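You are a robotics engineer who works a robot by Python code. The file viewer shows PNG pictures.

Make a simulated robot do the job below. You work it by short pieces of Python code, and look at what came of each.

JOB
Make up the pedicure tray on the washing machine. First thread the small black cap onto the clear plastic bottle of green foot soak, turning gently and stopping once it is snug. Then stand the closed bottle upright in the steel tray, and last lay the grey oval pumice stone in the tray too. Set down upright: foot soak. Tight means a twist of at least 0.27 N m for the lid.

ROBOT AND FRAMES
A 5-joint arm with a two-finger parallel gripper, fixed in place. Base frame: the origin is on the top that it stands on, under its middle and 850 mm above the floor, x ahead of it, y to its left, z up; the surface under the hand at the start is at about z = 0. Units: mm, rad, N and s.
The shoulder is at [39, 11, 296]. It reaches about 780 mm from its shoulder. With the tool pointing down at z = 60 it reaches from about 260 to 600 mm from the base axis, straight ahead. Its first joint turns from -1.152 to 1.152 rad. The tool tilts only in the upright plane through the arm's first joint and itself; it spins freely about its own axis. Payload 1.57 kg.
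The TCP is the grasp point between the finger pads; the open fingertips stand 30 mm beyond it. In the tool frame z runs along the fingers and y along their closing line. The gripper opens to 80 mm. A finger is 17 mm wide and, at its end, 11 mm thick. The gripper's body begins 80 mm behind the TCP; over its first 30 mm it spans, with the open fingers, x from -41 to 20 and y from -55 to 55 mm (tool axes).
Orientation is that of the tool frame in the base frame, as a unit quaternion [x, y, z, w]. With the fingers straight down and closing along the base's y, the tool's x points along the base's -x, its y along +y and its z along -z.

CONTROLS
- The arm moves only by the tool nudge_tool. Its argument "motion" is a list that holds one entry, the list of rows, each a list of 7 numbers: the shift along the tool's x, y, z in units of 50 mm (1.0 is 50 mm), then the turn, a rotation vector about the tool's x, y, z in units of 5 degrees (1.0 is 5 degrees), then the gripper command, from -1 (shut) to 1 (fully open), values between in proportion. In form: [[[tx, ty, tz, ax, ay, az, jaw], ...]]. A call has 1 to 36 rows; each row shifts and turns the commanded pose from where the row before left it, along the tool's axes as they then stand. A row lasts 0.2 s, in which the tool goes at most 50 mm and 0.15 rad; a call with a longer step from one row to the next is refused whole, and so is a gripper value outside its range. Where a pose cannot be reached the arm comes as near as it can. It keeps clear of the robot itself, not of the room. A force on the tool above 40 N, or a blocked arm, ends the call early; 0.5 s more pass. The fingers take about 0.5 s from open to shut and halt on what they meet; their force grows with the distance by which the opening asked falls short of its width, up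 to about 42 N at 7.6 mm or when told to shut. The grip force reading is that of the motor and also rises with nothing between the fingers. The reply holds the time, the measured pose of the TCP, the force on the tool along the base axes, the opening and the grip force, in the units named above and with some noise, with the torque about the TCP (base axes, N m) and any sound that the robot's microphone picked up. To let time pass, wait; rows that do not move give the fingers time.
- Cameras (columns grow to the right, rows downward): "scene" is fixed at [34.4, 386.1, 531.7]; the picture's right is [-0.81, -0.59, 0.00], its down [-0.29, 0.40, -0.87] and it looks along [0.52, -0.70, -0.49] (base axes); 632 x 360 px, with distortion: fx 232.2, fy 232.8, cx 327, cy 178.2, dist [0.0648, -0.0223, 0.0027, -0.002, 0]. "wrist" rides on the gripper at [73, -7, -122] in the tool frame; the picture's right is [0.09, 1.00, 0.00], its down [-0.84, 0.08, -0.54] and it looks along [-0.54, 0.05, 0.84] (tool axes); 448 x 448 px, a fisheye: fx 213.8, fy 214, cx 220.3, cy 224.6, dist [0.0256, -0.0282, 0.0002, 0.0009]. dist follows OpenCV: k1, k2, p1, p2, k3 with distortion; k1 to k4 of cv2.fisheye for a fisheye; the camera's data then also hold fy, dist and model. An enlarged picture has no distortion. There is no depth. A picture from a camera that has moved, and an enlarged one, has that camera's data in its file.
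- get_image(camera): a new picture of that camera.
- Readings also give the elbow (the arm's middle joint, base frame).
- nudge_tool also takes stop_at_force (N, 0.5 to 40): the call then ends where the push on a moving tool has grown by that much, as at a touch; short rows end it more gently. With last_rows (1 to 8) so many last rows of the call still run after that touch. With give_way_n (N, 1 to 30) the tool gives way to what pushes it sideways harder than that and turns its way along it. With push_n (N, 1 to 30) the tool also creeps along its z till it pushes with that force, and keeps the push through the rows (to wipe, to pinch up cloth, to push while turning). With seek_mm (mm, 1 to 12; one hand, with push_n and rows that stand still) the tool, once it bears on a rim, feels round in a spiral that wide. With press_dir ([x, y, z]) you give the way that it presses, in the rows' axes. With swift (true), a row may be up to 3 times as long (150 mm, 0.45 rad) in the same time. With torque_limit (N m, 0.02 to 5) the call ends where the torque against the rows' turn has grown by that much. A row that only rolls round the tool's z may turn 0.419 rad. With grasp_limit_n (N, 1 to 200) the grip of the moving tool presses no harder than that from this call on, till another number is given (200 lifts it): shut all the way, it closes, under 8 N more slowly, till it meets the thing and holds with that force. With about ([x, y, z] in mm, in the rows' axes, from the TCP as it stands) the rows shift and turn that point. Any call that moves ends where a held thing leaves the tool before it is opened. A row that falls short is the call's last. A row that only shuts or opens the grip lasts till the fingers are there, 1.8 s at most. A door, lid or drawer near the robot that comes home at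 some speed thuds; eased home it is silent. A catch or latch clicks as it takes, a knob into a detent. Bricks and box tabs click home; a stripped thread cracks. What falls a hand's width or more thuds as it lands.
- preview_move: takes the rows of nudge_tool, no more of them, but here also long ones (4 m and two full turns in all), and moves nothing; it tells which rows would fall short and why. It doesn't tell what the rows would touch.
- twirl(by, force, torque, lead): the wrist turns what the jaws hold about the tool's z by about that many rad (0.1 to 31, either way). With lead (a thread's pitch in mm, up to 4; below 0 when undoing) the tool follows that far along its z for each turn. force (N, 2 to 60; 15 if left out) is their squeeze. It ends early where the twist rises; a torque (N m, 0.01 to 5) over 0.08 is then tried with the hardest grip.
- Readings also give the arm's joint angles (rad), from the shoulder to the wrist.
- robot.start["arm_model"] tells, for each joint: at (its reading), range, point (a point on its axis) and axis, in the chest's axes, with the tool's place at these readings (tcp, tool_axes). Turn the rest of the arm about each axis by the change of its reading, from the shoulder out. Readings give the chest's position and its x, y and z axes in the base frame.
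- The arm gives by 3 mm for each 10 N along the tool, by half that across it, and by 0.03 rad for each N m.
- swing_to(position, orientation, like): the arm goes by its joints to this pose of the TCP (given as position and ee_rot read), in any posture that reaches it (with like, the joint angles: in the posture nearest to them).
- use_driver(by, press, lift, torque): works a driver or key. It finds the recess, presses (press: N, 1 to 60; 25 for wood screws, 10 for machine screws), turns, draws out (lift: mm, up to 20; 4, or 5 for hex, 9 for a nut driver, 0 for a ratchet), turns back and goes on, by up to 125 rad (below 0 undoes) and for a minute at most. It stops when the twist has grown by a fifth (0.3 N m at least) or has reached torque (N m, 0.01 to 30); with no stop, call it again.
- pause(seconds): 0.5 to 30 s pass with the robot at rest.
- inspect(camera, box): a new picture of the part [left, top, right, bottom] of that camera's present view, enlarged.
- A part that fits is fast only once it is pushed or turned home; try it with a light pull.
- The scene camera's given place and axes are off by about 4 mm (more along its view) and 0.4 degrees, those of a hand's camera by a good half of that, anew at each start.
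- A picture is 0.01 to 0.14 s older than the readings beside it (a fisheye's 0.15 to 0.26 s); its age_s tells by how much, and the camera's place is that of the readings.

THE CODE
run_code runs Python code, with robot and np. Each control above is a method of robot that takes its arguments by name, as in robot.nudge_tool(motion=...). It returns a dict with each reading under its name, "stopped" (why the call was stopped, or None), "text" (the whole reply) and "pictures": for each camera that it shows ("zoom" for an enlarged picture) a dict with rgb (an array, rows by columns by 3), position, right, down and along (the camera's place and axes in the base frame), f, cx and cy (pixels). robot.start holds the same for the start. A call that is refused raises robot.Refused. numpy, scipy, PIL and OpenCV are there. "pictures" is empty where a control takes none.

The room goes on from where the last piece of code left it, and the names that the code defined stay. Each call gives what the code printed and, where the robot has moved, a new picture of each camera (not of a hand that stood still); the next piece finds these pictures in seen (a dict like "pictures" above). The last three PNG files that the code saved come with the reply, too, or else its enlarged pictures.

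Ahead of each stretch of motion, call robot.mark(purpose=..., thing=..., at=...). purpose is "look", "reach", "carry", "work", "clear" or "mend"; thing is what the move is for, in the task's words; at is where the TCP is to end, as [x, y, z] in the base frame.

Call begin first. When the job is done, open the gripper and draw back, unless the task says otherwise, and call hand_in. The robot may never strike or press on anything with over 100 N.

Request:
begin()

```text
The code runs in /workdir/runs/start0.
clock: 0.0
position: [343.3, 94.6, 336.4]
ee_rot: [0.0, 1.0, -0.001, 0.0]
force: [-0.2, -0.3, -0.8]
ft_torque: [-0.02, 0.03, 0.01]
gripper_width: 80.0
grasp_force: 0.0
joint angles: [-0.267, -0.038, 0.0, 1.696, 0.0, 1.484, 0.267]
elbow: [51.0, 13.0, 553.0]
chest position: [-0.7, 0.0, 296.8]
chest axes: [[1.0, 0.0, 0.0], [0.0, 1.0, 0.0], [0.0, 0.0, 1.0]]
at 0 s; pictures: scene, wrist
```

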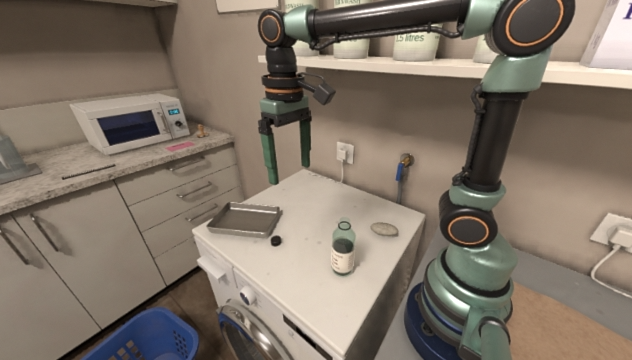

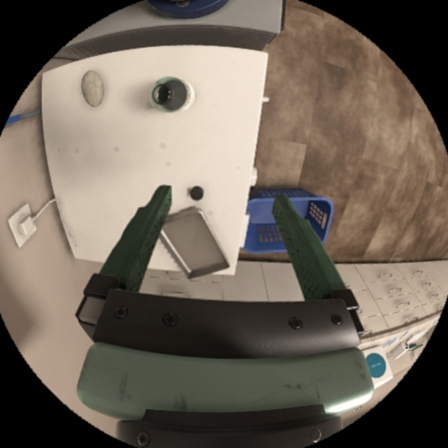

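```python
import numpy as np, cv2
from PIL import Image
s=robot.start
print({k:v for k,v in s.items() if k not in('pictures',)})
for c,p in s['pictures'].items():
    print(c,{k:v for k,v in p.items() if k!='rgb'})
r=robot.inspect(camera='scene',box=[310,205,400,285]); z1=r['pictures']['zoom']
print({k:v for k,v in z1.items() if k!='rgb'}, z1['rgb'].shape)
r=robot.inspect(camera='scene',box=[200,180,300,260]); z2=r['pictures']['zoom']
r=robot.inspect(camera='wrist',box=[135,60,210,135]); z3=r['pictures']['zoom']
```

```text
{'stopped': None, 'text': 'clock: 0.0\nposition: [343.3, 94.6, 336.4]\nee_rot: [0.0, 1.0, -0.001, 0.0]\nforce: [-0.2, -0.3, -0.8]\nft_torque: [-0.02, 0.03, 0.01]\ngripper_width: 80.0\ngrasp_force: 0.0\njoint angles: [-0.267, -0.038, 0.0, 1.696, 0.0, 1.484, 0.267]\nelbow: [51.0, 13.0, 553.0]\nchest position: [-0.7, 0.0, 296.8]\nchest axes: [[1.0, 0.0, 0.0], [0.0, 1.0, 0.0], [0.0, 0.0, 1.0]]', 'clock': 0.0, 'position': [343.3, 94.6, 336.4], 'ee_rot': [0.0, 1.0, -0.001, 0.0], 'force': [-0.2, -0.3, -0.8], 'ft_torque': [-0.02, 0.03, 0.01], 'gripper_width': 80.0, 'grasp_force': 0.0, 'joint angles': [-0.267, -0.038, 0.0, 1.696, 0.0, 1.484, 0.267], 'elbow': [51.0, 13.0, 553.0], 'chest position': [-0.7, 0.0, 296.8], 'chest axes': [[1.0, 0.0, 0.0], [0.0, 1.0, 0.0], [0.0, 0.0, 1.0]], 'arm_model': {'at': [-0.26738, -0.03857, 0.0, 1.69716, -0.00017, 1.48301, 0.26686], 'range': [[-1.11701, 1.11701], [-1.46608, 2.05949], [0.0, 0.0], [0.03491, 2.56563], [0.0, 0.0], [-1.8675, 2.16421], [-3.00197, 3.00197]], 'point': [[0.0, 0.0, -106.0], [38.6, 10.6, 0.0], [35.7, 9.8, 77.2], [52.0, 14.2, 258.3], [147.0, 40.3, 273.6], [344.6, 94.4, 255.6], [344.6, 94.4, 195.6]], 'axis': [[0.0, 0.0, -1.0], [-0.2641, 0.9645, 0.0], [0.0, 0.0, 0.0], [-0.2641, 0.9645, 0.0], [0.0, 0.0, 0.0],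 [-0.2641, 0.9645, 0.0], [0.0, 0.0, -1.0]], 'slides': [False, False, False, False, False, False, False], 'tcp': [344.6, 94.4, 40.6], 'tool_axes': [[-1.0, -0.0004, 0.0], [-0.0004, 1.0, 0.0], [0.0, 0.0, -1.0]]}}
scene {'position': array([ 34.4, 386.1, 531.7]), 'right': array([-0.8051, -0.5932,  0.    ]), 'down': array([-0.2925,  0.397 , -0.87  ]), 'along': array([ 0.516 , -0.7004, -0.4931]), 'f': 232.2, 'cx': 327.0, 'cy': 178.2, 'fy': 232.8, 'dist': array([ 0.0648, -0.0223,  0.0027, -0.002 ,  0.    ]), 'model': 'radial', 'age_s': 0.051}
wrist {'position': array([273.2,  87.7, 458.4]), 'right': array([-9.110e-02,  9.958e-01,  7.000e-04]), 'down': array([0.8364, 0.0761, 0.5429]), 'along': array([ 0.5406,  0.0501, -0.8398]), 'f': 213.8, 'cx': 220.3, 'cy': 224.6, 'fy': 214.0, 'dist': array([ 0.0256, -0.0282,  0.0002,  0.0009]), 'model': 'fisheye', 'age_s': 0.228}
{'position': array([ 34.4, 386.1, 531.7]), 'right': array([-0.8051, -0.5932,  0.    ]), 'down': array([-0.2925,  0.397 , -0.87  ]), 'along': array([ 0.516 , -0.7004, -0.4931]), 'f': 1059.2, 'cx': 189.1, 'cy': -120.8, 'age_s': 0.051} (357, 632, 3)
at 0 s; pictures: 002_zoom.png, 003_zoom.png, 004_zoom.png
```

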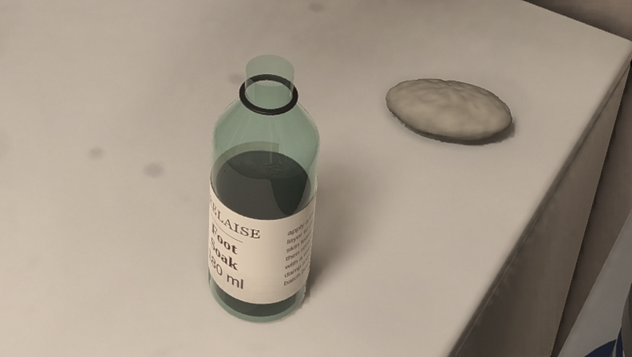

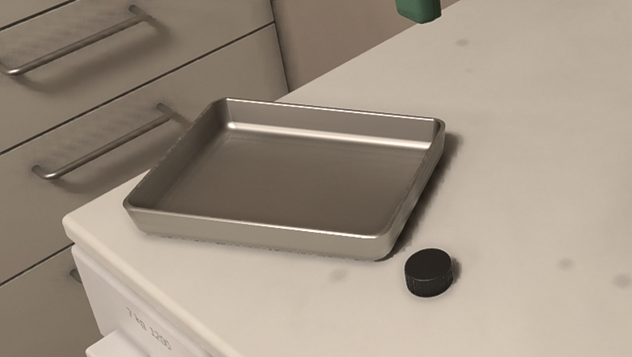

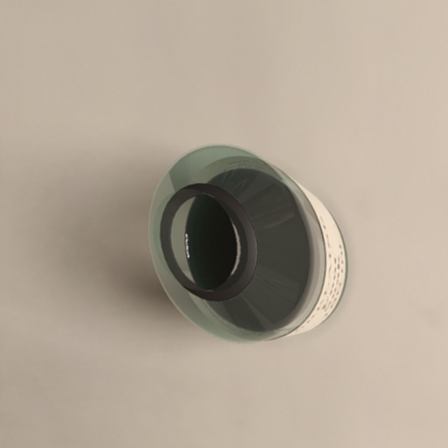

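```python
def info(p): return {k:(np.round(v,4).tolist() if isinstance(v,np.ndarray) else v) for k,v in p.items() if k!='rgb'}
def ray(p,u,v):
    fy=p.get('fy',p['f'])
    K=np.array([[p['f'],0,p['cx']],[0,fy,p['cy']],[0,0,1.]])
    pt=np.array([[[u,v]]],float)
    m=p.get('model')
    if m=='fisheye': n=cv2.fisheye.undistortPoints(pt,K,np.array(p['dist'],float))[0,0]
    elif m=='radial': n=cv2.undistortPoints(pt,K,np.array(p['dist'],float))[0,0]
    else: n=[(u-p['cx'])/p['f'],(v-p['cy'])/fy]
    d=np.array(p['along'])+n[0]*np.array(p['right'])+n[1]*np.array(p['down'])
    return np.array(p['position'],float),d/np.linalg.norm(d)
def onz(p,u,v,z):
    o,d=ray(p,u,v); return o+d*(z-o[2])/d[2]
def tri(*obs):
    A=np.zeros((3,3));b=np.zeros(3);rs=[ray(*o) for o in obs]
    for o,d in rs:
        M=np.eye(3)-np.outer(d,d);A+=M;b+=M@o
    X=np.linalg.solve(A,b)
    return X.round(1),[round(float(np.linalg.norm(np.cross(X-o,d))),1) for o,d in rs]
def proj(p,X):
    X=np.atleast_2d(np.array(X,float))-np.array(p['position'])
    c=np.stack([X@np.array(p['right']),X@np.array(p['down']),X@np.array(p['along'])],1)
    fy=p.get('fy',p['f']);K=np.array([[p['f'],0,p['cx']],[0,fy,p['cy']],[0,0,1.]])
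    m=p.get('model')
    if m=='fisheye': return cv2.fisheye.projectPoints(c[None],np.zeros(3),np.zeros(3),K,np.array(p['dist'],float))[0][0]
    if m=='radial': return cv2.projectPoints(c,np.zeros(3),np.zeros(3),K,np.array(p['dist'],float))[0][:,0]
    return np.stack([p['cx']+p['f']*c[:,0]/c[:,2],p['cy']+fy*c[:,1]/c[:,2]],1)
def zoom(cam,box):
    return robot.inspect(camera=cam,box=[int(b) for b in box])['pictures']['zoom']
print(info(z2));print(info(z3))
z4=zoom('wrist',[178,174,216,212]);print(info(z4))
z5=zoom('scene',[256,228,296,254]);print(info(z5))
z6=zoom('wrist',[150,195,240,285]);print(info(z6))
```

```text
{'position': [34.4, 386.1, 531.7], 'right': [-0.8051, -0.5932, 0.0], 'down': [-0.2925, 0.397, -0.87], 'along': [0.516, -0.7004, -0.4931], 'f': 1050.5, 'cx': 657.9, 'cy': -7.4, 'age_s': 0.051}
{'position': [273.2, 87.7, 458.4], 'right': [-0.0911, 0.9958, 0.0007], 'down': [0.8364, 0.0761, 0.5429], 'along': [0.5406, 0.0501, -0.8398], 'f': 754.2, 'cx': 446.0, 'cy': 782.4, 'age_s': 0.228}
{'position': [273.2, 87.7, 458.4], 'right': [-0.0911, 0.9958, 0.0007], 'down': [0.8364, 0.0761, 0.5429], 'along': [0.5406, 0.0501, -0.8398], 'f': 1671.2, 'cx': 411.2, 'cy': 476.8, 'age_s': 0.228}
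{'position': [34.4, 386.1, 531.7], 'right': [-0.8051, -0.5932, 0.0], 'down': [-0.2925, 0.397, -0.87], 'along': [0.516, -0.7004, -0.4931], 'f': 3224.0, 'cx': 1016.3, 'cy': -681.5, 'age_s': 0.051}
{'position': [273.2, 87.7, 458.4], 'right': [-0.0911, 0.9958, 0.0007], 'down': [0.8364, 0.0761, 0.5429], 'along': [0.5406, 0.0501, -0.8398], 'f': 1008.7, 'cx': 352.6, 'cy': 145.2, 'age_s': 0.228}
at 0 s; pictures: 005_zoom.png, 006_zoom.png, 007_zoom.png
```

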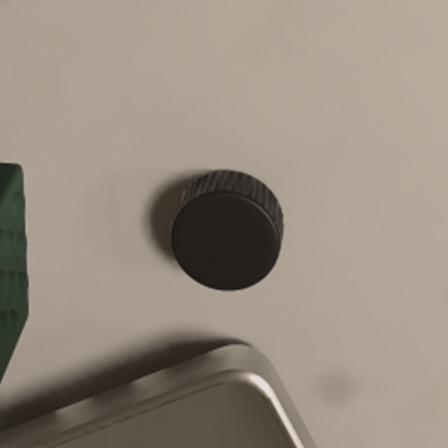

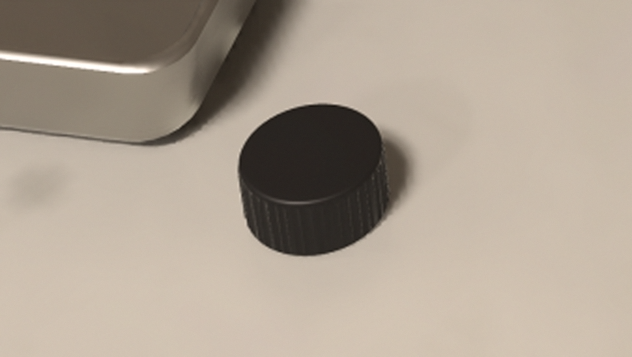

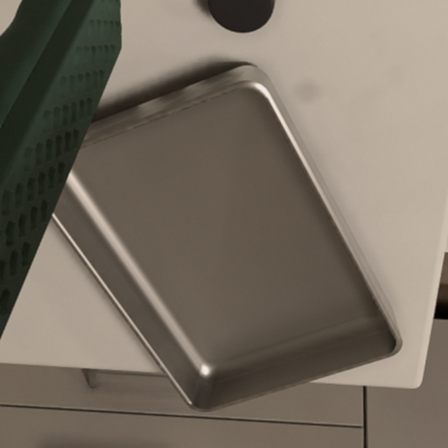

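```python
print('cap top',tri((z4,225.5,240.5),(z5,311,152.5)))
for z in (13,15,17,19):
    print(z,onz(z4,225.5,240.5,z),onz(z5,311,152.5,z),np.linalg.norm(onz(z4,171.5,240.5,z)-onz(z4,280,240.5,z)))
print('tray corner near-left', tri((z6,250,68),(z2,381,237)))
print('tray corner far-left', tri((z6,401,350),(z2,125,206)))
print('tray corner far-right', tri((z6,197,409),(z2,221,98)))
print('ring',tri((z3,208,242),(z1,268,94)))
z7=zoom('scene',[325,212,365,238]);print(info(z7))
z8=zoom('wrist',[70,62,118,112]);print(info(z8))
z9=zoom('scene',[363,215,407,243]);print(info(z9))
```

```text
cap top (array([478.6,  52. ,  17.7]), [2.7, 2.7])
13 [483.33404649  53.04955222  13.        ] [479.65050756  48.12947494  13.        ] 31.542602599359657
15 [482.39047197  53.20514471  15.        ] [477.93371362  49.43261943  15.        ] 31.400965407624756
17 [481.44689744  53.3607372   17.        ] [476.21691968  50.73576393  17.        ] 31.259328215889862
19 [480.50332292  53.51632969  19.        ] [474.50012574  52.03890842  19.        ] 31.11769102415498
tray corner near-left (array([509.8,  60.3,  30.2]), [0.6, 0.6])
tray corner far-left (array([675.3, 151.6,  38.9]), [3.0, 3.0])
tray corner far-right (array([730. ,  37.3,  43.1]), [2.5, 2.5])
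ring (array([264.1,   5.4, 146.2]), [2.0, 2.0])
{'position': [34.4, 386.1, 531.7], 'right': [-0.8051, -0.5932, 0.0], 'down': [-0.2925, 0.397, -0.87], 'along': [0.516, -0.7004, -0.4931], 'f': 3234.1, 'cx': 65.7, 'cy': -467.8, 'age_s': 0.051}
{'position': [273.2, 87.7, 458.4], 'right': [-0.0911, 0.9958, 0.0007], 'down': [0.8364, 0.0761, 0.5429], 'along': [0.5406, 0.0501, -0.8398], 'f': 727.4, 'cx': 852.4, 'cy': 907.3, 'age_s': 0.228}
{'position': [34.4, 386.1, 531.7], 'right': [-0.8051, -0.5932, 0.0], 'down': [-0.2925, 0.397, -0.87], 'along': [0.516, -0.7004, -0.4931], 'f': 2989.7, 'cx': -425.6, 'cy': -467.7, 'age_s': 0.051}
at 0 s; pictures: 008_zoom.png, 009_zoom.png, 010_zoom.png
```

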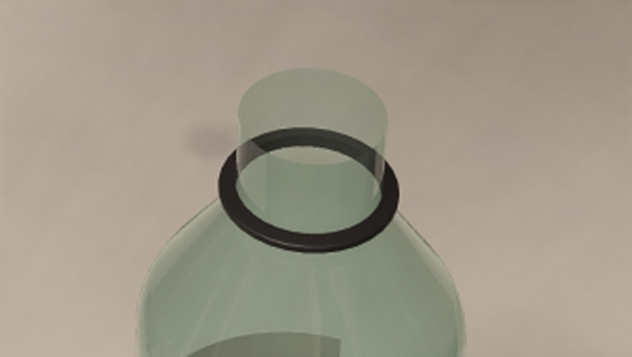

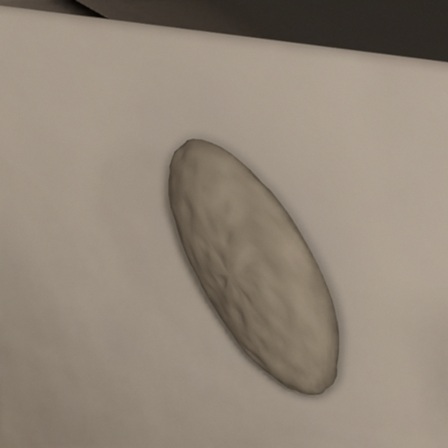

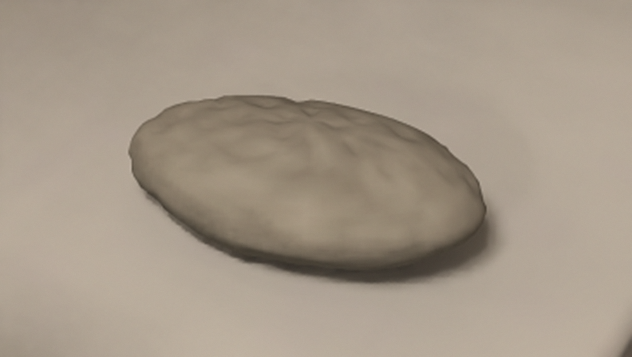

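```python
S0=robot.start['pictures']['scene'];W0=robot.start['pictures']['wrist']
Rg=tri((z3,208,242),(z7,309,190));print('ring',Rg)
o,d=ray(z7,309,190);t=(Rg[0]-o)@d;P=o+t*d;print(P)
def height_on_axis(p,u,v,xy):
    o,d=ray(p,u,v); t=((np.array(xy)-o[:2])@d[:2])/(d[:2]@d[:2]); return o+t*d
print('neck top',height_on_axis(z7,312.5,116,P[:2]))
zt=height_on_axis(z7,312.5,116,P[:2])[2]
print('neck dia',np.linalg.norm(onz(z7,238,113,zt)-onz(z7,387.5,119,zt)),'ring dia',np.linalg.norm(onz(z7,218.5,186,P[2])-onz(z7,399.5,194,P[2])))
print('bottle bottom front',onz(z1,256,322,0), 'L',onz(z1,209,285,0),'R',onz(z1,306,290,0))
print('stone',tri((z8,254,266),(z9,308,183)))
for z in (10,14):
  for nm,p,pts in (('w',z8,[(190,139),(172,158),(169,195),(180,245),(205,295),(240,345),(280,382),(315,394),(335,378),(339,330),(322,275),(290,218),(250,172),(215,146)]),('s',z9,[(129,152),(145,119),(190,101),(240,95),(300,101),(370,113),(430,137),(470,170),(486,208),(465,240),(420,262),(360,271),(290,266),(230,249),(175,217),(140,184)])):
    Q=np.array([onz(p,u,v,z)[:2] for u,v in pts],np.float32);print(z,nm,cv2.fitEllipse(Q))
for z in (25,30,35):
    print(z,[onz(z2,*q,z)[:2].round() for q in [(388,237),(120,207),(220,96),(448,119)]],[onz(z6,*q,z)[:2].round() for q in [(256,60),(405,352),(195,414)]])
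z10=zoom('scene',[203,196,289,243]);print(info(z10))
z11=zoom('scene',[235,60,345,195]);print(info(z11))
```

```text
ring (array([263.9,   5.1, 145.6]), [2.2, 2.2])
[262.30637117   3.7354519  146.01109987]
neck top [262.31660103   3.74154972 162.87550986]
neck dia 26.16726646995391 ring dia 32.14697389954269
bottle bottom front [247.17139807  31.20047919   0.        ] L [284.55446722  26.16202477   0.        ] R [235.23157223  -5.63685307   0.        ]
stone (array([ 231.2, -200. ,    4.9]), [0.2, 0.2])
10 w ((235.44053649902344, -195.84774780273438), (58.54915237426758, 92.22950744628906), 111.2995834350586)
10 s ((230.41798400878906, -195.35728454589844), (64.57275390625, 89.39032745361328), 113.62904357910156)
14 w ((235.77737426757812, -193.31832885742188), (58.026851654052734, 91.40675354003906), 111.29957580566406)
14 s ((228.91506958007812, -190.89910888671875), (64.0776596069336, 88.70494842529297), 113.6290512084961)
25 [array([511.,  54.]), array([691., 148.]), array([755.,  24.]), array([578., -67.])] [array([507.,  62.]), array([694., 158.]), array([758.,  35.])]
30 [array([507.,  57.]), array([684., 150.]), array([748.,  27.]), array([573., -62.])] [array([505.,  63.]), array([689., 157.]), array([752.,  35.])]
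35 [array([502.,  61.]), array([678., 152.]), array([741.,  31.]), array([568., -58.])] [array([502.,  63.]), array([684., 156.]), array([747.,  36.])]
{'position': [34.4, 386.1, 531.7], 'right': [-0.8051, -0.5932, 0.0], 'down': [-0.2925, 0.397, -0.87], 'along': [0.516, -0.7004, -0.4931], 'f': 1748.2, 'cx': 915.1, 'cy': -127.3, 'age_s': 0.051}
{'position': [34.4, 386.1, 531.7], 'right': [-0.8051, -0.5932, 0.0], 'down': [-0.2925, 0.397, -0.87], 'along': [0.516, -0.7004, -0.4931], 'f': 622.6, 'cx': 413.6, 'cy': 312.6, 'age_s': 0.051}
at 0 s; pictures: 011_zoom.png, 012_zoom.png
```

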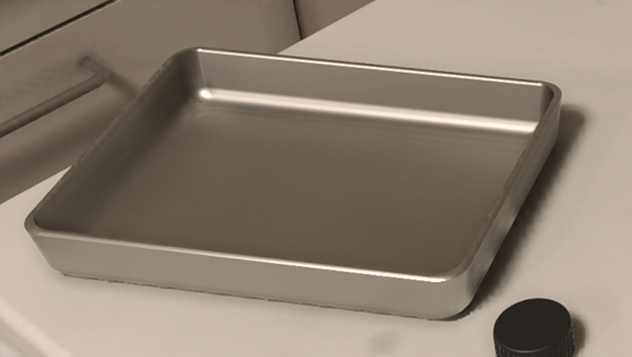

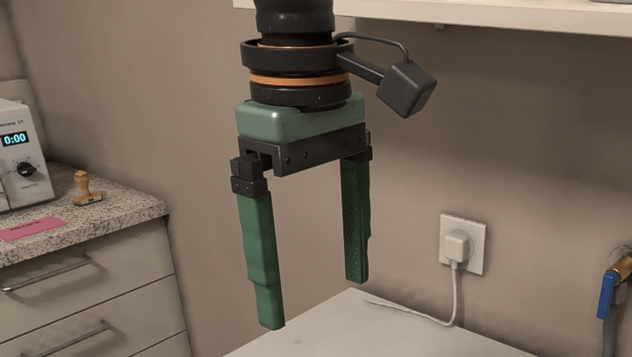

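```python
from scipy.spatial.transform import Rotation as Rot
from scipy.interpolate import CubicSpline
RD=Rot.from_quat([0,1,0,0])
def ori(yaw=0.,tilt=0.,p=None):
    R=Rot.from_euler('z',yaw)*RD
    if tilt:
        a=np.arctan2(p[1],p[0]+0.7)
        R=Rot.from_rotvec(-tilt*np.array([-np.sin(a),np.cos(a),0]))*R
    return R
def jaw(w): return float(np.clip(w/40.-1,-1,1))
last=robot.start
def pose(): return np.array(last['position'],float),Rot.from_quat(last['ee_rot'])
def mkrows(poses,start=None):
    p,R=start or pose();rows=[]
    for q,Q,w in poses:
        rows.append([*(R.inv().apply(np.array(q)-p)/50).tolist(),*(np.degrees((R.inv()*Q).as_rotvec())/5).tolist(),jaw(w)])
        p,R=np.array(q,float),Q
    return rows
def show(r):
    print({k:r.get(k) for k in('stopped','clock','position','ee_rot','force','ft_torque','gripper_width','grasp_force','joint angles')})
def run(rows,**kw):
    global last
    last=robot.nudge_tool(motion=[rows],**kw);print(last['text']);return last
def ease(t): return 0.5-0.5*np.cos(np.pi*np.clip(t,0,1))
def bez(P,t):
    P=[np.array(p,float) for p in P]
    while len(P)>1: P=[a*(1-t)+b*t for a,b in zip(P[:-1],P[1:])]
    return P[0]
def chk(rows):
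    a=np.array(rows);print(len(rows),'rows; max step',np.linalg.norm(a[:,:3],axis=1).max()*50,'max turn',np.radians(np.linalg.norm(a[:,3:6],axis=1).max()*5))
    print(robot.preview_move(motion=[rows])['text'])
p0,R0=pose();T=np.array([479,52,95.])
N=13
poses=[(bez([p0,[470,55,240],T],ease(i/N)),ori(0),80-28*ease(i/N)) for i in range(1,N+1)]
rows=mkrows(poses);chk(rows)
robot.mark(purpose='reach',thing='small black cap',at=[479,52,33])
r=run(rows)
```

```text
13 rows; max step 33.77247850558926 max turn 0.001999999333333733
every row is in reach
clock: 3.2
position: [480.4, 52.0, 95.0]
ee_rot: [-0.001, 1.0, -0.001, 0.0]
force: [0.2, 0.0, -0.1]
ft_torque: [0.01, 0.01, -0.03]
gripper_width: 51.0
grasp_force: 0.0
joint angles: [-0.108, 0.721, 0.0, 1.501, 0.0, 0.92, 0.108]
elbow: [227.0, 23.0, 475.1]
joints allow a turn about the tool's z of: [2.793, -2.967]
chest position: [-0.7, 0.0, 296.8]
chest axes: [[1.0, 0.0, 0.0], [0.0, 1.0, 0.0], [0.0, 0.0, 1.0]]
at 3 s; pictures: scene, wrist
```

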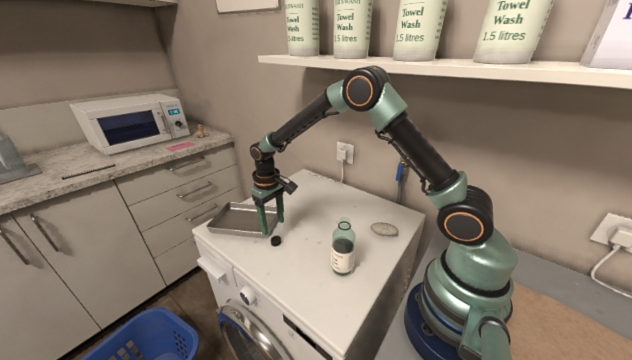

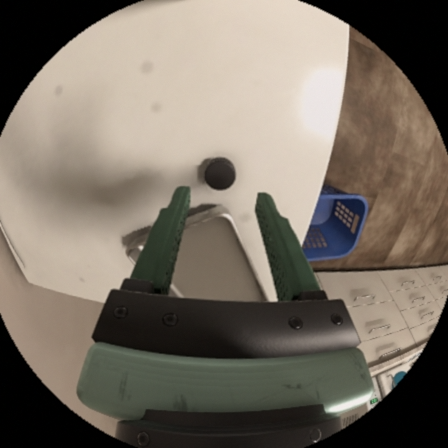

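```python
W1=seen['wrist'];S1=seen['scene'];P1=pose()
a1=zoom('wrist',[168,130,278,240]);print(info(a1))
a2=zoom('scene',[240,205,312,252]);print(info(a2))
a3=zoom('wrist',[110,160,290,320]);print(info(a3))
```

```text
{'position': [408.2, 45.3, 217.7], 'right': [-0.0936, 0.9956, -0.0012], 'down': [0.8362, 0.0793, 0.5425], 'along': [0.5403, 0.0497, -0.84], 'f': 798.4, 'cx': 212.4, 'cy': 387.2, 'age_s': 0.218}
{'position': [34.4, 386.1, 531.7], 'right': [-0.8051, -0.5932, 0.0], 'down': [-0.2925, 0.397, -0.87], 'along': [0.516, -0.7004, -0.4931], 'f': 1779.3, 'cx': 702.1, 'cy': -201.8, 'age_s': 0.041}
{'position': [408.2, 45.3, 217.7], 'right': [-0.0936, 0.9956, -0.0012], 'down': [0.8362, 0.0793, 0.5425], 'along': [0.5403, 0.0497, -0.84], 'f': 461.6, 'cx': 281.0, 'cy': 181.1, 'age_s': 0.218}
at 3 s; pictures: 016_zoom.png, 017_zoom.png, 018_zoom.png
```

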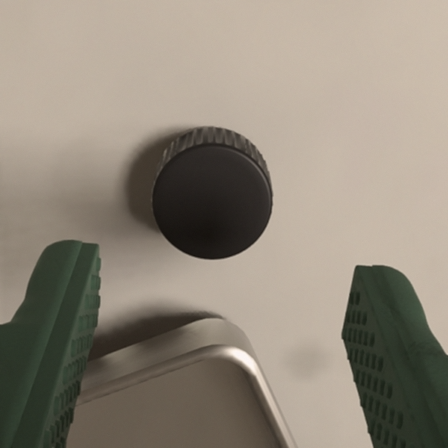

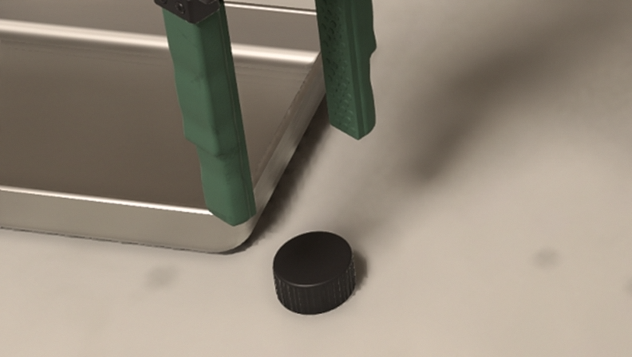

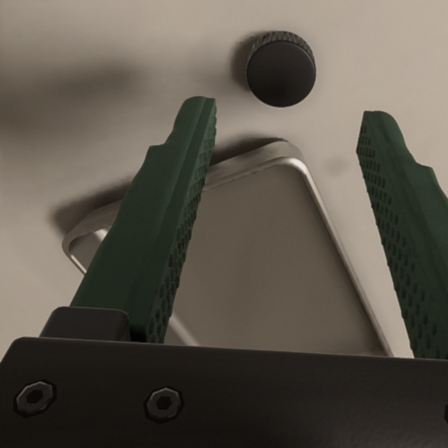

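```python
p,R=P1
for sy in (-1,1):
  for sx in (1,-1):
    X=p+R.apply([8.5*sx,25.5*sy,30]);print(sx,sy,X.round(1),proj(a1,X).round(1),proj(a2,X).round(1))
print(tri((a1,212,201),(z4,225.5,240.5)),tri((a1,212,201),(z5,311,152.5)))
for z in (15,17,19): print(onz(a1,212,201,z),np.linalg.norm(onz(a1,151.5,201,z)-onz(a1,272.5,201,z)))
def circ(c,r,n=72):
    t=np.linspace(0,2*np.pi,n);return np.stack([c[0]+r*np.cos(t),c[1]+r*np.sin(t),c[2]+0*t],1)
def overlay(p,curves,name,k=2,gamma=0.7):
    im=cv2.resize((255*(p['rgb']/255.)**gamma).astype(np.uint8),None,fx=k,fy=k,interpolation=cv2.INTER_CUBIC)
    for C in curves:
        for u,v in proj(p,C): cv2.circle(im,(int(round((u+.5)*k-.5)),int(round((v+.5)*k-.5))),1,(255,0,0),-1)
    Image.fromarray(im).save(name)
tips=np.array([p+R.apply([8.5*sx,25.5*sy,30]) for sx in (1,-1) for sy in (1,-1)])
c=onz(a1,212,201,17)
overlay(a1,[circ(c,15.5),circ([c[0],c[1],0],15.5),tips],'o1.png')
c2=onz(z5,311,152.5,17)
overlay(a2,[circ(c2,15.5,30),circ([c2[0],c2[1],0],15.5,30),tips],'o2.png')
```

```text
1 -1 [472.   26.4  65.1] [[ 91.1 234.2]] [[352.9 138.1]]
-1 -1 [489.   26.5  65.1] [[ 90.3 308.8]] [[323.1 121.6]]
1 1 [471.8  77.4  64.9] [[339.8 255.5]] [[254.5 210.1]]
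-1 1 [488.8  77.5  64.9] [[325.8 327.9]] [[224.4 191.8]]
(array([481.3,  52.5,  15.5]), [1.1, 1.1]) (array([478.8,  50.7,  16. ]), [1.7, 1.7])
[480.62344367  51.73995112  15.        ] 31.783723112327856
[479.90885617  51.67640942  17.        ] 31.470119529571786
[479.19426866  51.61286772  19.        ] 31.156515946815734
at 3 s; pictures: o1.png, o2.png
```

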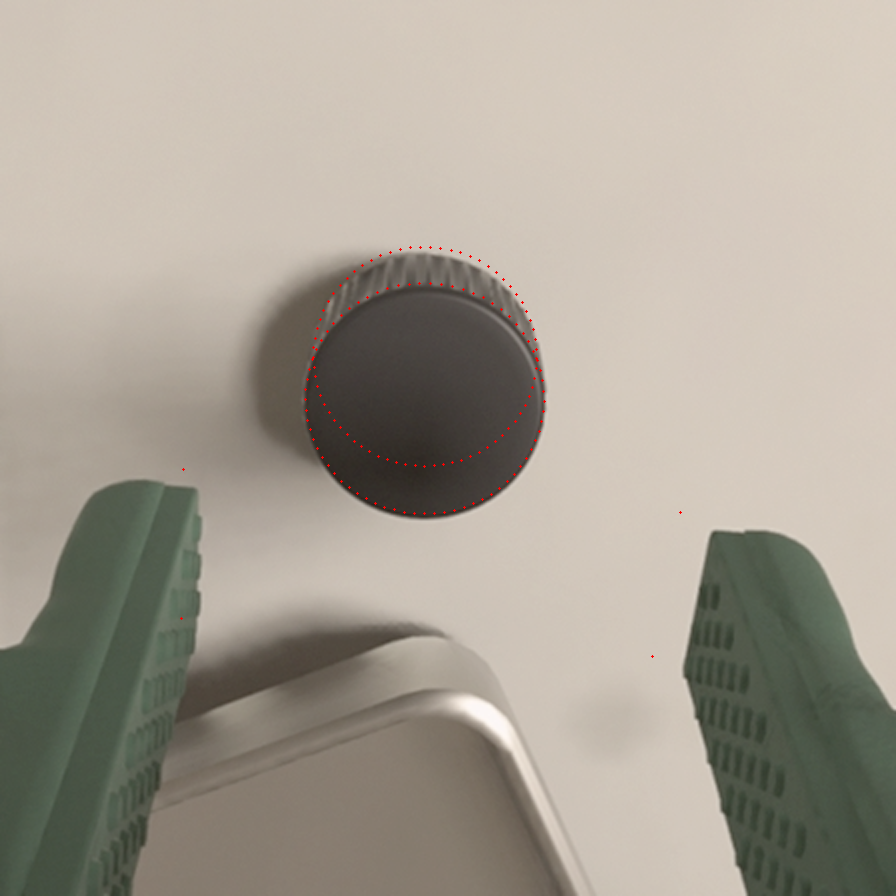

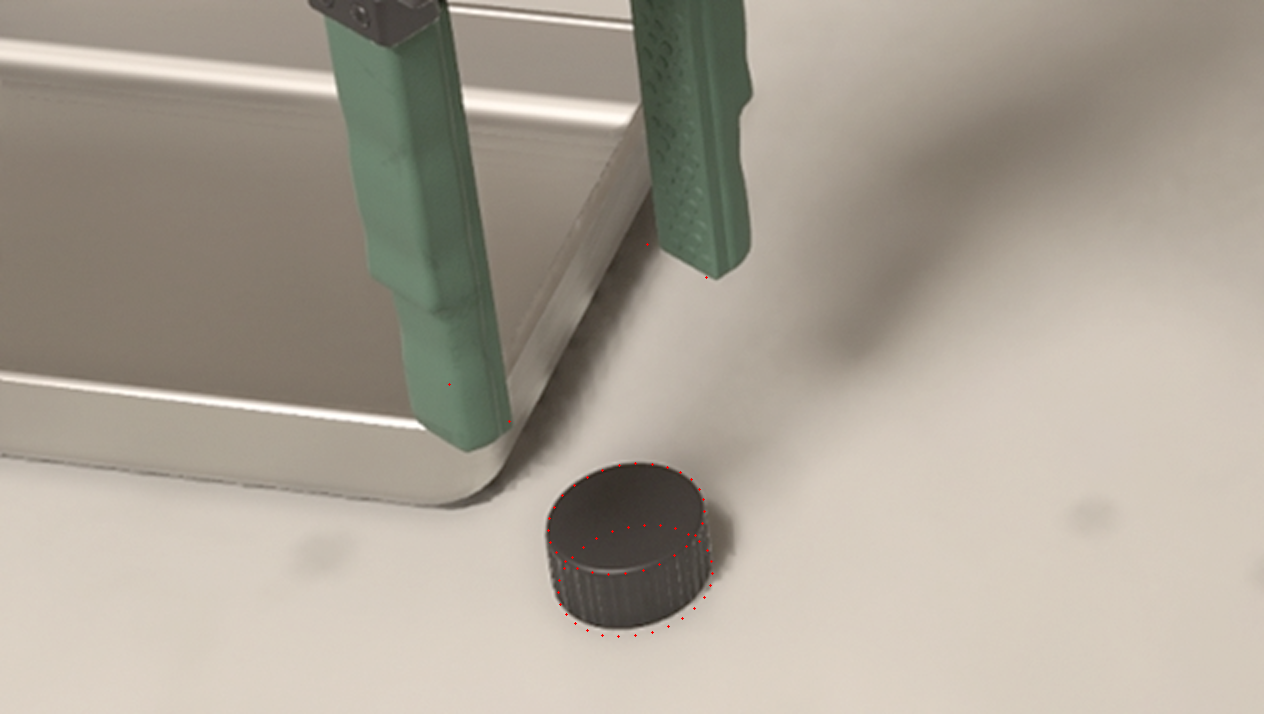

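```python
from scipy.optimize import least_squares
from scipy.ndimage import gaussian_filter
P0=(np.array(robot.start['position']),Rot.from_quat(robot.start['ee_rot']))
def blob(p,u,v,r):
    g=gaussian_filter(p['rgb'].astype(float).mean(2),r/6)
    for it in range(3):
        yy,xx=np.mgrid[:g.shape[0],:g.shape[1]];d=np.hypot(xx-u,yy-v)
        m=(d>r)&(d<r*1.25);A=np.stack([xx[m],yy[m],np.ones(m.sum())],1);co=np.linalg.lstsq(A,g[m],rcond=None)[0]
        w=(co[0]*xx+co[1]*yy+co[2]-g)*(d<r);w=np.clip(w-0.5*w.max(),0,None)
        u,v=(w*xx).sum()/w.sum(),(w*yy).sum()/w.sum()
    return u,v
def corr(p,x):
    q=dict(p);sc=abs(p['position'][1]-386.1)<.2 and abs(p['position'][2]-531.7)<.2
    e=x[6:12] if sc else x[:6]
    M=np.stack([p['right'],p['down'],p['along']],1)
    q['position']=np.array(p['position'])+M@e[:3]
    M2=M@Rot.from_rotvec(e[3:]*1e-3).as_matrix()
    q['right'],q['down'],q['along']=M2.T
    return q
st={'A':[(a1,*blob(a1,302,361,28)),(z4,*blob(z4,335,387,26)),(a2,*blob(a2,160,276,18))],
    'B':[(W1,*blob(W1,156,107,8)),(a2,*blob(a2,546,258,18)),(W0,*blob(W0,164,164,4))],
    'C':[(W1,*blob(W1,147,67,9)),(z1,*blob(z1,154,170,16)),(W0,*blob(W0,161,146,5))],
    'D':[(W1,*blob(W1,58,90,8)),(W0,*blob(W0,117,149,5))]}
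for k,v in st.items(): print(k,[np.round(o[1:],1) for o in v],tri(*v))
feat=dict(st);feat['cap']=[(a1,212.3,201.3),(z4,225.5,240.5),(z5,311,153)];feat['ring']=[(z3,208,242),(z7,309,190)]
zrel={'A':0,'B':0,'C':0,'D':0,'cap':15}
tipobs=[(a1,P1,1,-1,51,98.5,243.5),(a1,P1,1,1,51,355.5,265.5),(a1,P1,-1,1,51,341.5,337.5),(a2,P1,1,-1,51,358,139.5),(a2,P1,-1,-1,51,330.5,123),(a2,P1,1,1,51,255.5,213.5),(z11,P0,1,-1,80,361.5,284),(z11,P0,1,1,80,285,325)]
def BA():
    names=list(feat)
    x0=np.r_[np.zeros(14),np.concatenate([tri(*feat[n])[0] for n in names])]
    def res(x):
        r=[x[:3]/2,x[3:6]/3.5,x[6:9]/[3,3,5],x[9:12]/6,[x[12]/1.5,x[13]/1.5]]
        def e(p,X,u,v,s):
            q=corr(p,x);o,d=ray(q,u,v);w=X-o;w=w-d*(w@d);return w/s
        for i,n in enumerate(names):
            X=x[14+3*i:17+3*i]
            for p,u,v in feat[n]: r.append(e(p,X,u,v,(0.2+np.linalg.norm(X-p['position'])*0.0008)*(1.5 if len(n)==1 else 1)))
            if n in zrel: r.append([(X[2]-zrel[n]-x[12])/0.4])
        for p,(pp,RR),sx,sy,w,u,v in tipobs: r.append(e(p,pp+RR.apply([8.3*sx,(w/2+x[13])*sy,30]),u,v,0.5))
        return np.concatenate(r)
    s=least_squares(res,x0);x=s.x;C=np.sqrt(np.diag(np.linalg.inv(s.jac.T@s.jac)))
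    print('cost',s.cost,len(s.fun),x[:14].round(2))
    out={n:x[14+3*i:17+3*i] for i,n in enumerate(names)}
    for i,n in enumerate(names): print(n,out[n].round(1),C[14+3*i:17+3*i].round(1))
    return x,out
XC,F=BA()
```

```text
A [array([305.9, 361.2]), array([335.9, 387.4]), array([160.1, 278.3])] (array([533.7,  86.7,   2.2]), [0.6, 2.4, 2.6])
B [array([155.6, 107.3]), array([545.6, 257.6]), array([167.6, 163.7])] (array([416.8, -19.2,  -2.8]), [0.2, 2.0, 1.9])
C [array([146.4,  67. ]), array([153.5, 169.8]), array([162.5, 145.1])] (array([373.9, -30.7,  -2.8]), [0.5, 1.6, 1.9])
D [array([58.2, 90. ]), array([116. , 148.7])] (array([ 383.2, -141.4,    2.6]), [0.3, 0.3])
cost 7.129490928499288 91 [-1.56 -1.44  0.56  2.42 -3.96  0.03 -1.92  0.56  0.52  3.74 -1.3  -8.25
 -0.04  1.  ]
A [ 5.339e+02  8.420e+01 -1.000e-01] [0.8 0.6 0.9]
B [ 4.155e+02 -2.050e+01 -1.000e-01] [0.7 0.7 0.9]
C [372.9 -32.   -0. ] [0.8 0.8 0.9]
D [ 381.4 -145.8   -0. ] [1.  1.3 0.9]
cap [479.3  49.4  15. ] [0.6 0.4 0.9]
ring [264.    4.9 148.7] [0.7 0.9 1.6]
at 3 s; pictures: none, as the robot has not moved
```

```python
p0,R0=pose();T=np.array([479.3,49.5,33.]);N=6
poses=[(bez([p0,[T[0],T[1],60],T],ease(i/N)),ori(0),51) for i in range(1,N+1)]
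rows=mkrows(poses)
robot.mark(purpose='reach',thing='small black cap',at=T.tolist())
r=run(rows)
P2=pose()
b1=zoom('wrist',[168,140,278,250])
q=corr(b1,XC);overlay(q,[circ(F['cap'],15.8),circ([*P2[0][:2],15],1,12)],'o1.png')
```

```text
clock: 4.9
position: [479.0, 50.6, 32.0]
ee_rot: [-0.001, 1.0, -0.001, 0.0]
force: [0.4, 0.3, 0.0]
ft_torque: [0.01, 0.0, 0.01]
gripper_width: 51.0
grasp_force: 0.1
joint angles: [-0.103, 0.864, 0.0, 1.494, 0.0, 0.784, 0.103]
elbow: [251.7, 24.7, 445.0]
joints allow a turn about the tool's z of: [2.793, -2.967]
chest position: [-0.7, 0.0, 296.8]
chest axes: [[1.0, 0.0, 0.0], [0.0, 1.0, 0.0], [0.0, 0.0, 1.0]]
at 5 s; pictures: scene, wrist, o1.png
```

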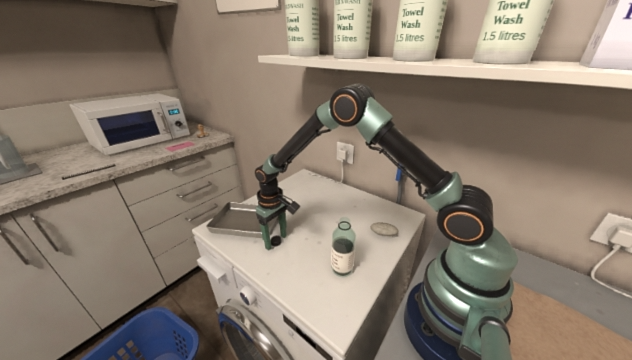

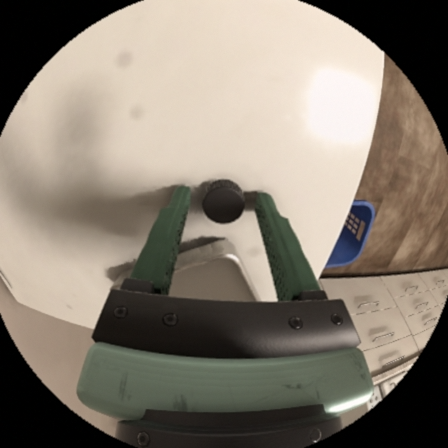

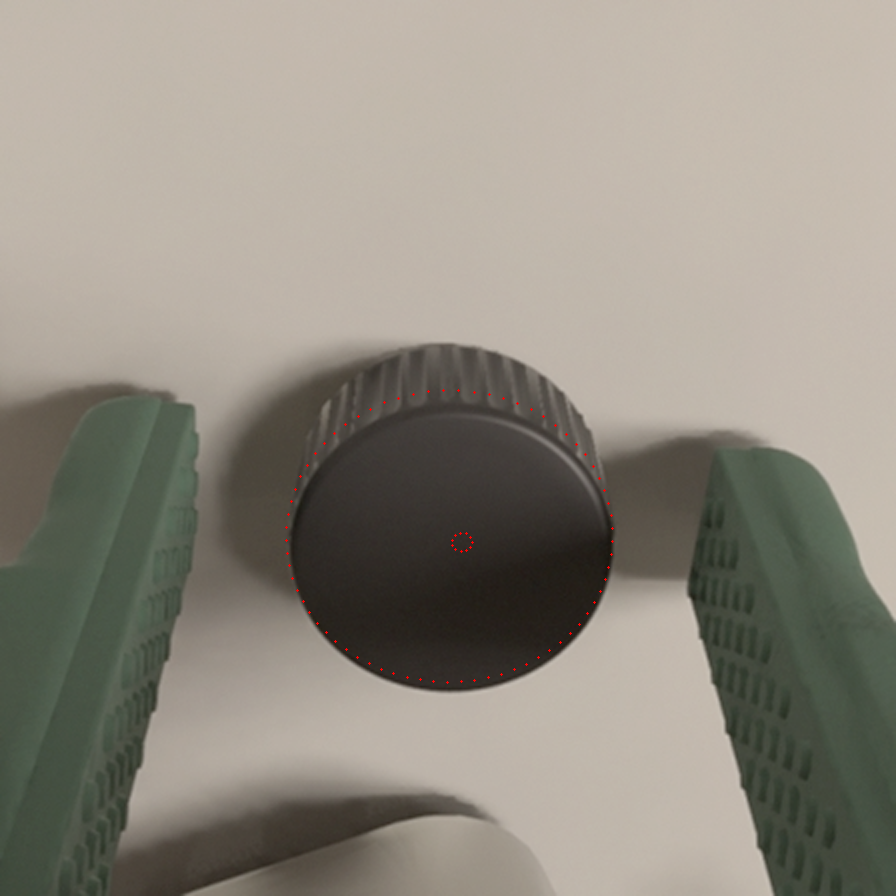

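```python
r=run([[0,0,0,0,0,0,-1]])
P3=pose()
b2=zoom('wrist',[168,140,278,250])
q=corr(b2,XC);overlay(q,[circ([*P3[0][:2],15],15.8),circ([*P3[0][:2],0],15.8),circ([*P3[0][:2],15],1,12)],'o1.png')
```

```text
clock: 5.8
position: [479.2, 50.7, 31.8]
ee_rot: [-0.001, 1.0, -0.001, 0.0]
force: [0.2, 0.1, 0.3]
mean force: [0.2, -0.07, 0.13]
ft_torque: [-0.01, 0.03, 0.02]
gripper_width: 30.2
grasp_force: 41.7
joint angles: [-0.103, 0.864, 0.0, 1.494, 0.0, 0.782, 0.103]
elbow: [251.7, 24.7, 445.0]
joints allow a turn about the tool's z of: [2.793, -2.967]
chest position: [-0.7, 0.0, 296.8]
chest axes: [[1.0, 0.0, 0.0], [0.0, 1.0, 0.0], [0.0, 0.0, 1.0]]
at 6 s; pictures: scene, wrist, o1.png
```

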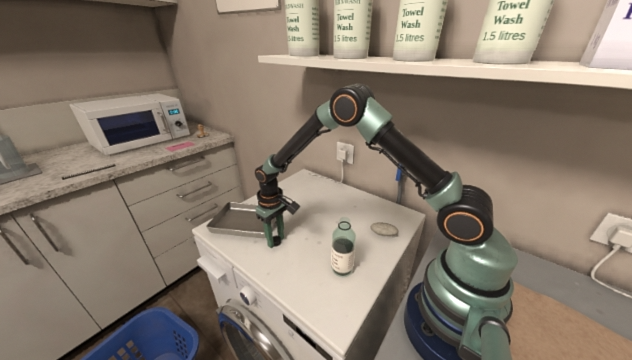

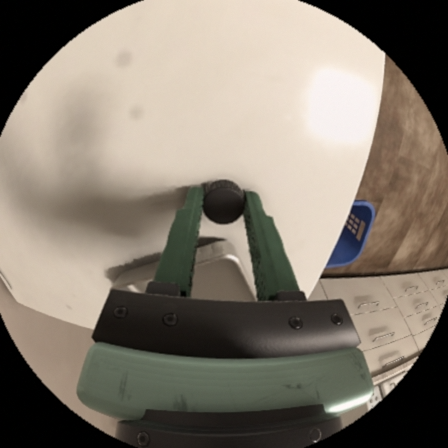

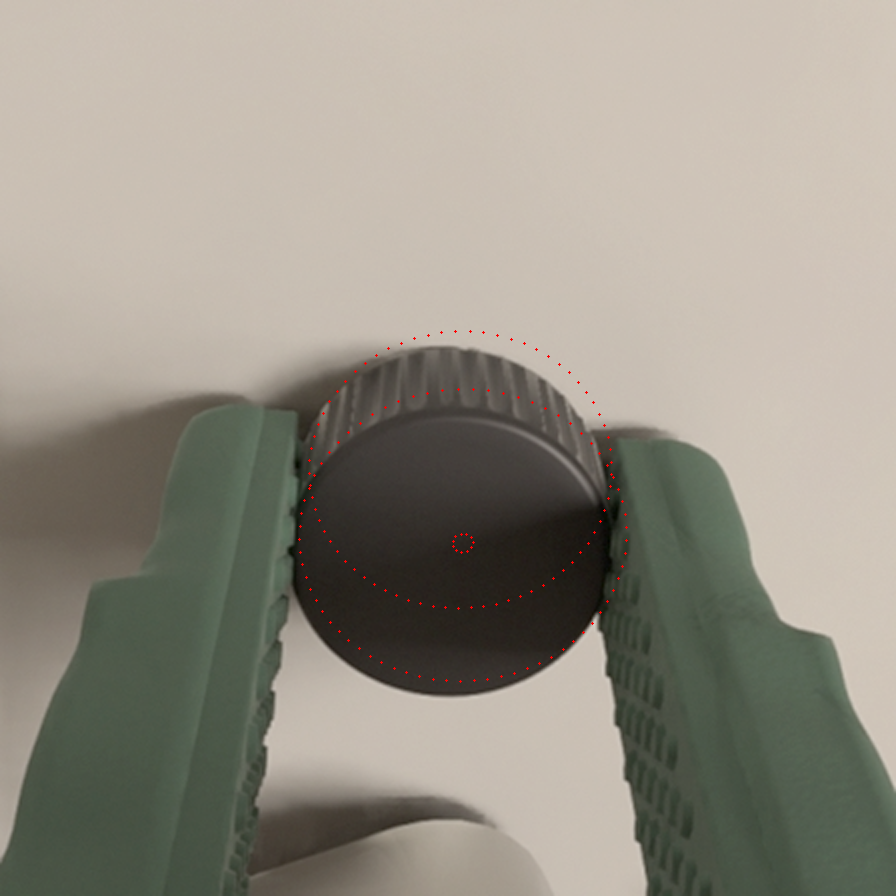

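```python
p,R=P3;q=corr(b2,XC)
h=lambda u,v:((u+.5)/2-.5,(v+.5)/2-.5)
for uv in [(295,411),(619,438)]: print('tip',R.inv().apply(onz(q,*h(*uv),p[2]-30)-p))
q1=corr(b1,XC)
for uv in [(195,404),(716,451),(688,593)]: print('tip open',P2[1].inv().apply(onz(q1,*h(*uv),P2[0][2]-30)-P2[0]))
def fitc(Q):
    Q=np.array(Q)[:,:2];A=np.c_[2*Q,np.ones(len(Q))];s=np.linalg.lstsq(A,(Q**2).sum(1),rcond=None)[0]
    return s[:2],np.sqrt(s[2]+s[:2]@s[:2])
from scipy.ndimage import map_coordinates
def edgepts(p,c,angs,r0,r1,sign=1):
    g=gaussian_filter(p['rgb'].astype(float).mean(2),0.8);out=[]
    for a in np.radians(angs):
        rr=np.arange(r0,r1,.25);u=c[0]+rr*np.cos(a);v=c[1]+rr*np.sin(a)
        k=np.argmax(sign*np.gradient(map_coordinates(g,[v,u],order=3)));out.append((u[k],v[k]))
    return out
E=edgepts(b1,(226,272),np.arange(5,176,10),55,95);E2=edgepts(b1,(226,245),np.arange(215,326,10),55,95)
for z in (14,15,16,17):
    c,rr=fitc([P2[1].inv().apply(onz(q1,u,v,z)-P2[0]) for u,v in E]);c_,rr_=fitc([P2[1].inv().apply(onz(q1,u,v,z-14.5)-P2[0]) for u,v in E2]);print(z,c,rr,c_,rr_)
p0,R0=pose();T=np.array([264,5,225.]);N=24
def trap(t,a=0.15):
    t=np.clip(t,0,1);v=1/(1-a)
    return v*t*t/(2*a) if t<a else (1-v*(1-t)**2/(2*a) if t>1-a else v*(t-a/2))
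YAW=2.82
poses=[(bez([p0,[p0[0],p0[1],190],[400,30,260],[290,10,245],T],ease(i/N)),ori(YAW*trap((i-2)/(N-2),.12)),0) for i in range(1,N+1)]
rows=mkrows(poses);chk(rows)
print(np.array([[*a,(b*RD.inv()).as_rotvec()[2]] for a,b,_ in poses]).round(2))
```

```text
tip [  6.51869    -17.38198585  30.03483701]
tip [ 6.57214953 15.65632599 29.96876049]
tip open [  6.39566393 -27.35408002  30.05478095]
tip open [ 6.08906942 25.81531017 29.94844156]
tip open [-10.5740469   25.90709482  29.94822466]
14 [-2.14217027 -0.78413006] 15.749209736040285 [-1.21050679 -1.69529017] 15.648318917871824
15 [-1.61698571 -0.84914991] 15.637313020994577 [-0.74037514 -1.74836815] 15.547523125701478
16 [-1.09180114 -0.91416975] 15.525416305948895 [-0.27024349 -1.80144613] 15.44672733353123
17 [-0.56661658 -0.9791896 ] 15.413519590903203 [ 0.19988816 -1.85452411] 15.345931541360976
24 rows; max step 24.093411175129166 max turn 0.14566115702479376
every row is in reach
[[4.7919e+02 5.0700e+01 3.4500e+01 0.0000e+00]
 [4.7906e+02 5.0660e+01 4.2430e+01 0.0000e+00]
 [4.7852e+02 5.0520e+01 5.5120e+01 3.0000e-02]
 [4.7713e+02 5.0170e+01 7.1820e+01 1.1000e-01]
 [4.7435e+02 4.9470e+01 9.1560e+01 2.4000e-01]
 [4.6965e+02 4.8300e+01 1.1320e+02 3.9000e-01]
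 [4.6256e+02 4.6580e+01 1.3555e+02 5.4000e-01]
 [4.5278e+02 4.4250e+01 1.5742e+02 6.8000e-01]
 [4.4022e+02 4.1320e+01 1.7778e+02 8.3000e-01]
 [4.2504e+02 3.7870e+01 1.9573e+02 9.7000e-01]
 [4.0767e+02 3.4010e+01 2.1068e+02 1.1200e+00]
 [3.8875e+02 2.9910e+01 2.2230e+02 1.2600e+00]
 [3.6911e+02 2.5750e+01 2.3056e+02 1.4100e+00]
 [3.4964e+02 2.1730e+01 2.3569e+02 1.5600e+00]
 [3.3122e+02 1.8000e+01 2.3812e+02 1.7000e+00]
 [3.1458e+02 1.4700e+01 2.3842e+02 1.8500e+00]
 [3.0029e+02 1.1920e+01 2.3722e+02 1.9900e+00]
 [2.8863e+02 9.6800e+00 2.3510e+02 2.1400e+00]
 [2.7963e+02 7.9600e+00 2.3260e+02 2.2800e+00]
 [2.7309e+02 6.7300e+00 2.3013e+02 2.4300e+00]
 [2.6866e+02 5.8900e+00 2.2798e+02 2.5800e+00]
 [2.6592e+02 5.3700e+00 2.2635e+02 2.7100e+00]
 [2.6445e+02 5.0900e+00 2.2534e+02 2.7900e+00]
 [2.6400e+02 5.0000e+00 2.2500e+02 2.8200e+00]]
at 6 s; pictures: scene, wrist
```

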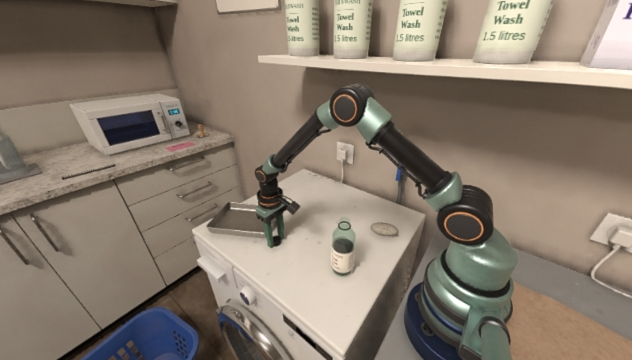

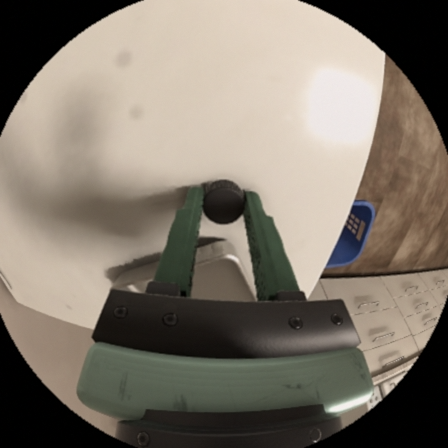

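```python
for nm,pic,(p,R) in (('start',W0,P0),('z3',z3,P0),('W1',W1,P1),('a1',a1,P1),('b1',b1,P2),('b2',b2,P3),('seen',seen['wrist'],P3)):
    print(nm,R.inv().apply(pic['position']-p).round(2),R.inv().apply(pic['along']).round(4),R.inv().apply(pic['right']).round(4),pic['f'],pic['cx'],pic['cy'])
for i in range(3):
    g=robot.get_image(camera='wrist');print(g['pictures']['wrist']['position'],g['text'][:200])
q=corr(a1,XC)
for uv in [(98.5,243.5),(355.5,265.5),(341.5,337.5)]: print('tip a1',P1[1].inv().apply(onz(q,*uv,P1[0][2]-30)-P1[0]))
```

```text
start [  70.1    -7.14 -121.99] [-0.5406  0.0518  0.8397] [ 0.0911  0.9958 -0.0027] 213.8 220.3 224.6
z3 [  70.1    -7.14 -121.99] [-0.5406  0.0518  0.8397] [ 0.0911  0.9958 -0.0027] 754.2 446.0 782.4
W1 [  72.21   -6.8  -122.69] [-0.5404  0.0503  0.8399] [ 9.160e-02  9.958e-01 -8.000e-04] 213.8 220.3 224.6
a1 [  72.21   -6.8  -122.69] [-0.5404  0.0503  0.8399] [ 9.160e-02  9.958e-01 -8.000e-04] 798.4 212.4 387.2
b1 [  71.02   -8.31 -123.98] [-0.5407  0.0523  0.8396] [ 0.0918  0.9958 -0.0029] 808.9 212.2 347.0
b2 [  71.12   -8.41 -124.08] [-0.5411  0.0524  0.8392] [ 0.0918  0.9958 -0.0029] 808.9 212.2 347.0
seen [  71.12   -8.41 -124.08] [-0.5411  0.0524  0.8392] [ 0.0918  0.9958 -0.0029] 213.8 220.3 224.6
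[408.1  42.4 155.9] taken
[408.1  42.4 155.9] taken
[408.1  42.4 155.9] taken
tip a1 [  8.26726499 -26.14803844  30.05237261]
tip a1 [ 8.26216597 26.46148539 29.94715355]
tip a1 [-8.68194504 26.58148852 29.94687966]
at 6 s; pictures: none, as the robot has not moved
```

```python
AM=robot.start['arm_model'];CH=np.array(robot.start['chest position'])
def fk(qs):
    p=np.array(AM['tcp']);M=np.array(AM['tool_axes']).T
    for i in range(6,-1,-1):
        ax=np.array(AM['axis'][i])
        if not ax.any(): continue
        R=Rot.from_rotvec(ax/np.linalg.norm(ax)*(qs[i]-AM['at'][i]));c=np.array(AM['point'][i]);p=c+R.apply(p-c);M=R.as_matrix()@M
    return p+CH,M
for qs,pic,P in (([-0.267,-0.038,0,1.696,0,1.484,0.267],W0,P0),([-0.108,0.721,0,1.501,0,0.92,0.108],a1,P1),([-0.103,0.864,0,1.494,0,0.783,0.103],b1,P2)):
    print(fk(qs)[0].round(1),(pic['position']-P[1].apply([73,-7,-122])).round(1),P[0])
robot.mark(purpose='carry',thing='small black cap',at=[264,5,190])
r=run(rows)
P4=pose();W4=seen if False else r['pictures'].get('wrist')
c1=zoom('wrist',[168,120,278,230]);print(info(c1))
c2=zoom('scene',[318,190,378,240]);print(info(c2))
print(fk(r['joint angles'])[0].round(1),(c1['position']-P4[1].apply([73,-7,-122])).round(1))
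```

```text
[344.   94.3 337.6] [346.2  94.5 336.4] [343.3  94.6 336.4]
[479.4  52.   95.2] [481.2  52.2  95.7] [480.4  52.   95. ]
[478.7  49.5  33.6] [481.   49.3  34. ] [479.   50.6  32. ]
clock: 10.9
position: [264.4, 4.4, 226.5]
ee_rot: [0.987, -0.16, 0.001, 0.0]
force: [-0.1, -0.1, 1.6]
ft_torque: [0.0, -0.01, 0.0]
gripper_width: 30.2
grasp_force: 41.8
joint angles: [-0.014, -0.326, 0.0, 2.335, 0.0, 1.131, -2.806]
elbow: [-19.5, 0.7, 546.5]
joints allow a turn about the tool's z of: [5.76, -0.175]
chest position: [-0.7, 0.0, 296.8]
chest axes: [[1.0, 0.0, 0.0], [0.0, 1.0, 0.0], [0.0, 0.0, 1.0]]
{'position': [336.6, -13.0, 347.8], 'right': [-0.227, -0.9739, -0.0004], 'down': [-0.8194, 0.1908, 0.5407], 'along': [-0.5265, 0.1231, -0.8412], 'f': 785.7, 'cx': 212.3, 'cy': 427.3, 'age_s': 0.227}
{'position': [34.4, 386.1, 531.7], 'right': [-0.8051, -0.5932, 0.0], 'down': [-0.2925, 0.397, -0.87], 'along': [0.516, -0.7004, -0.4931], 'f': 1675.0, 'cx': 164.5, 'cy': -84.5, 'age_s': 0.049}
[263.8   3.7 226.8] [265.4   3.4 225.7]
at 11 s; pictures: scene, wrist, 031_zoom.png, 032_zoom.png
```

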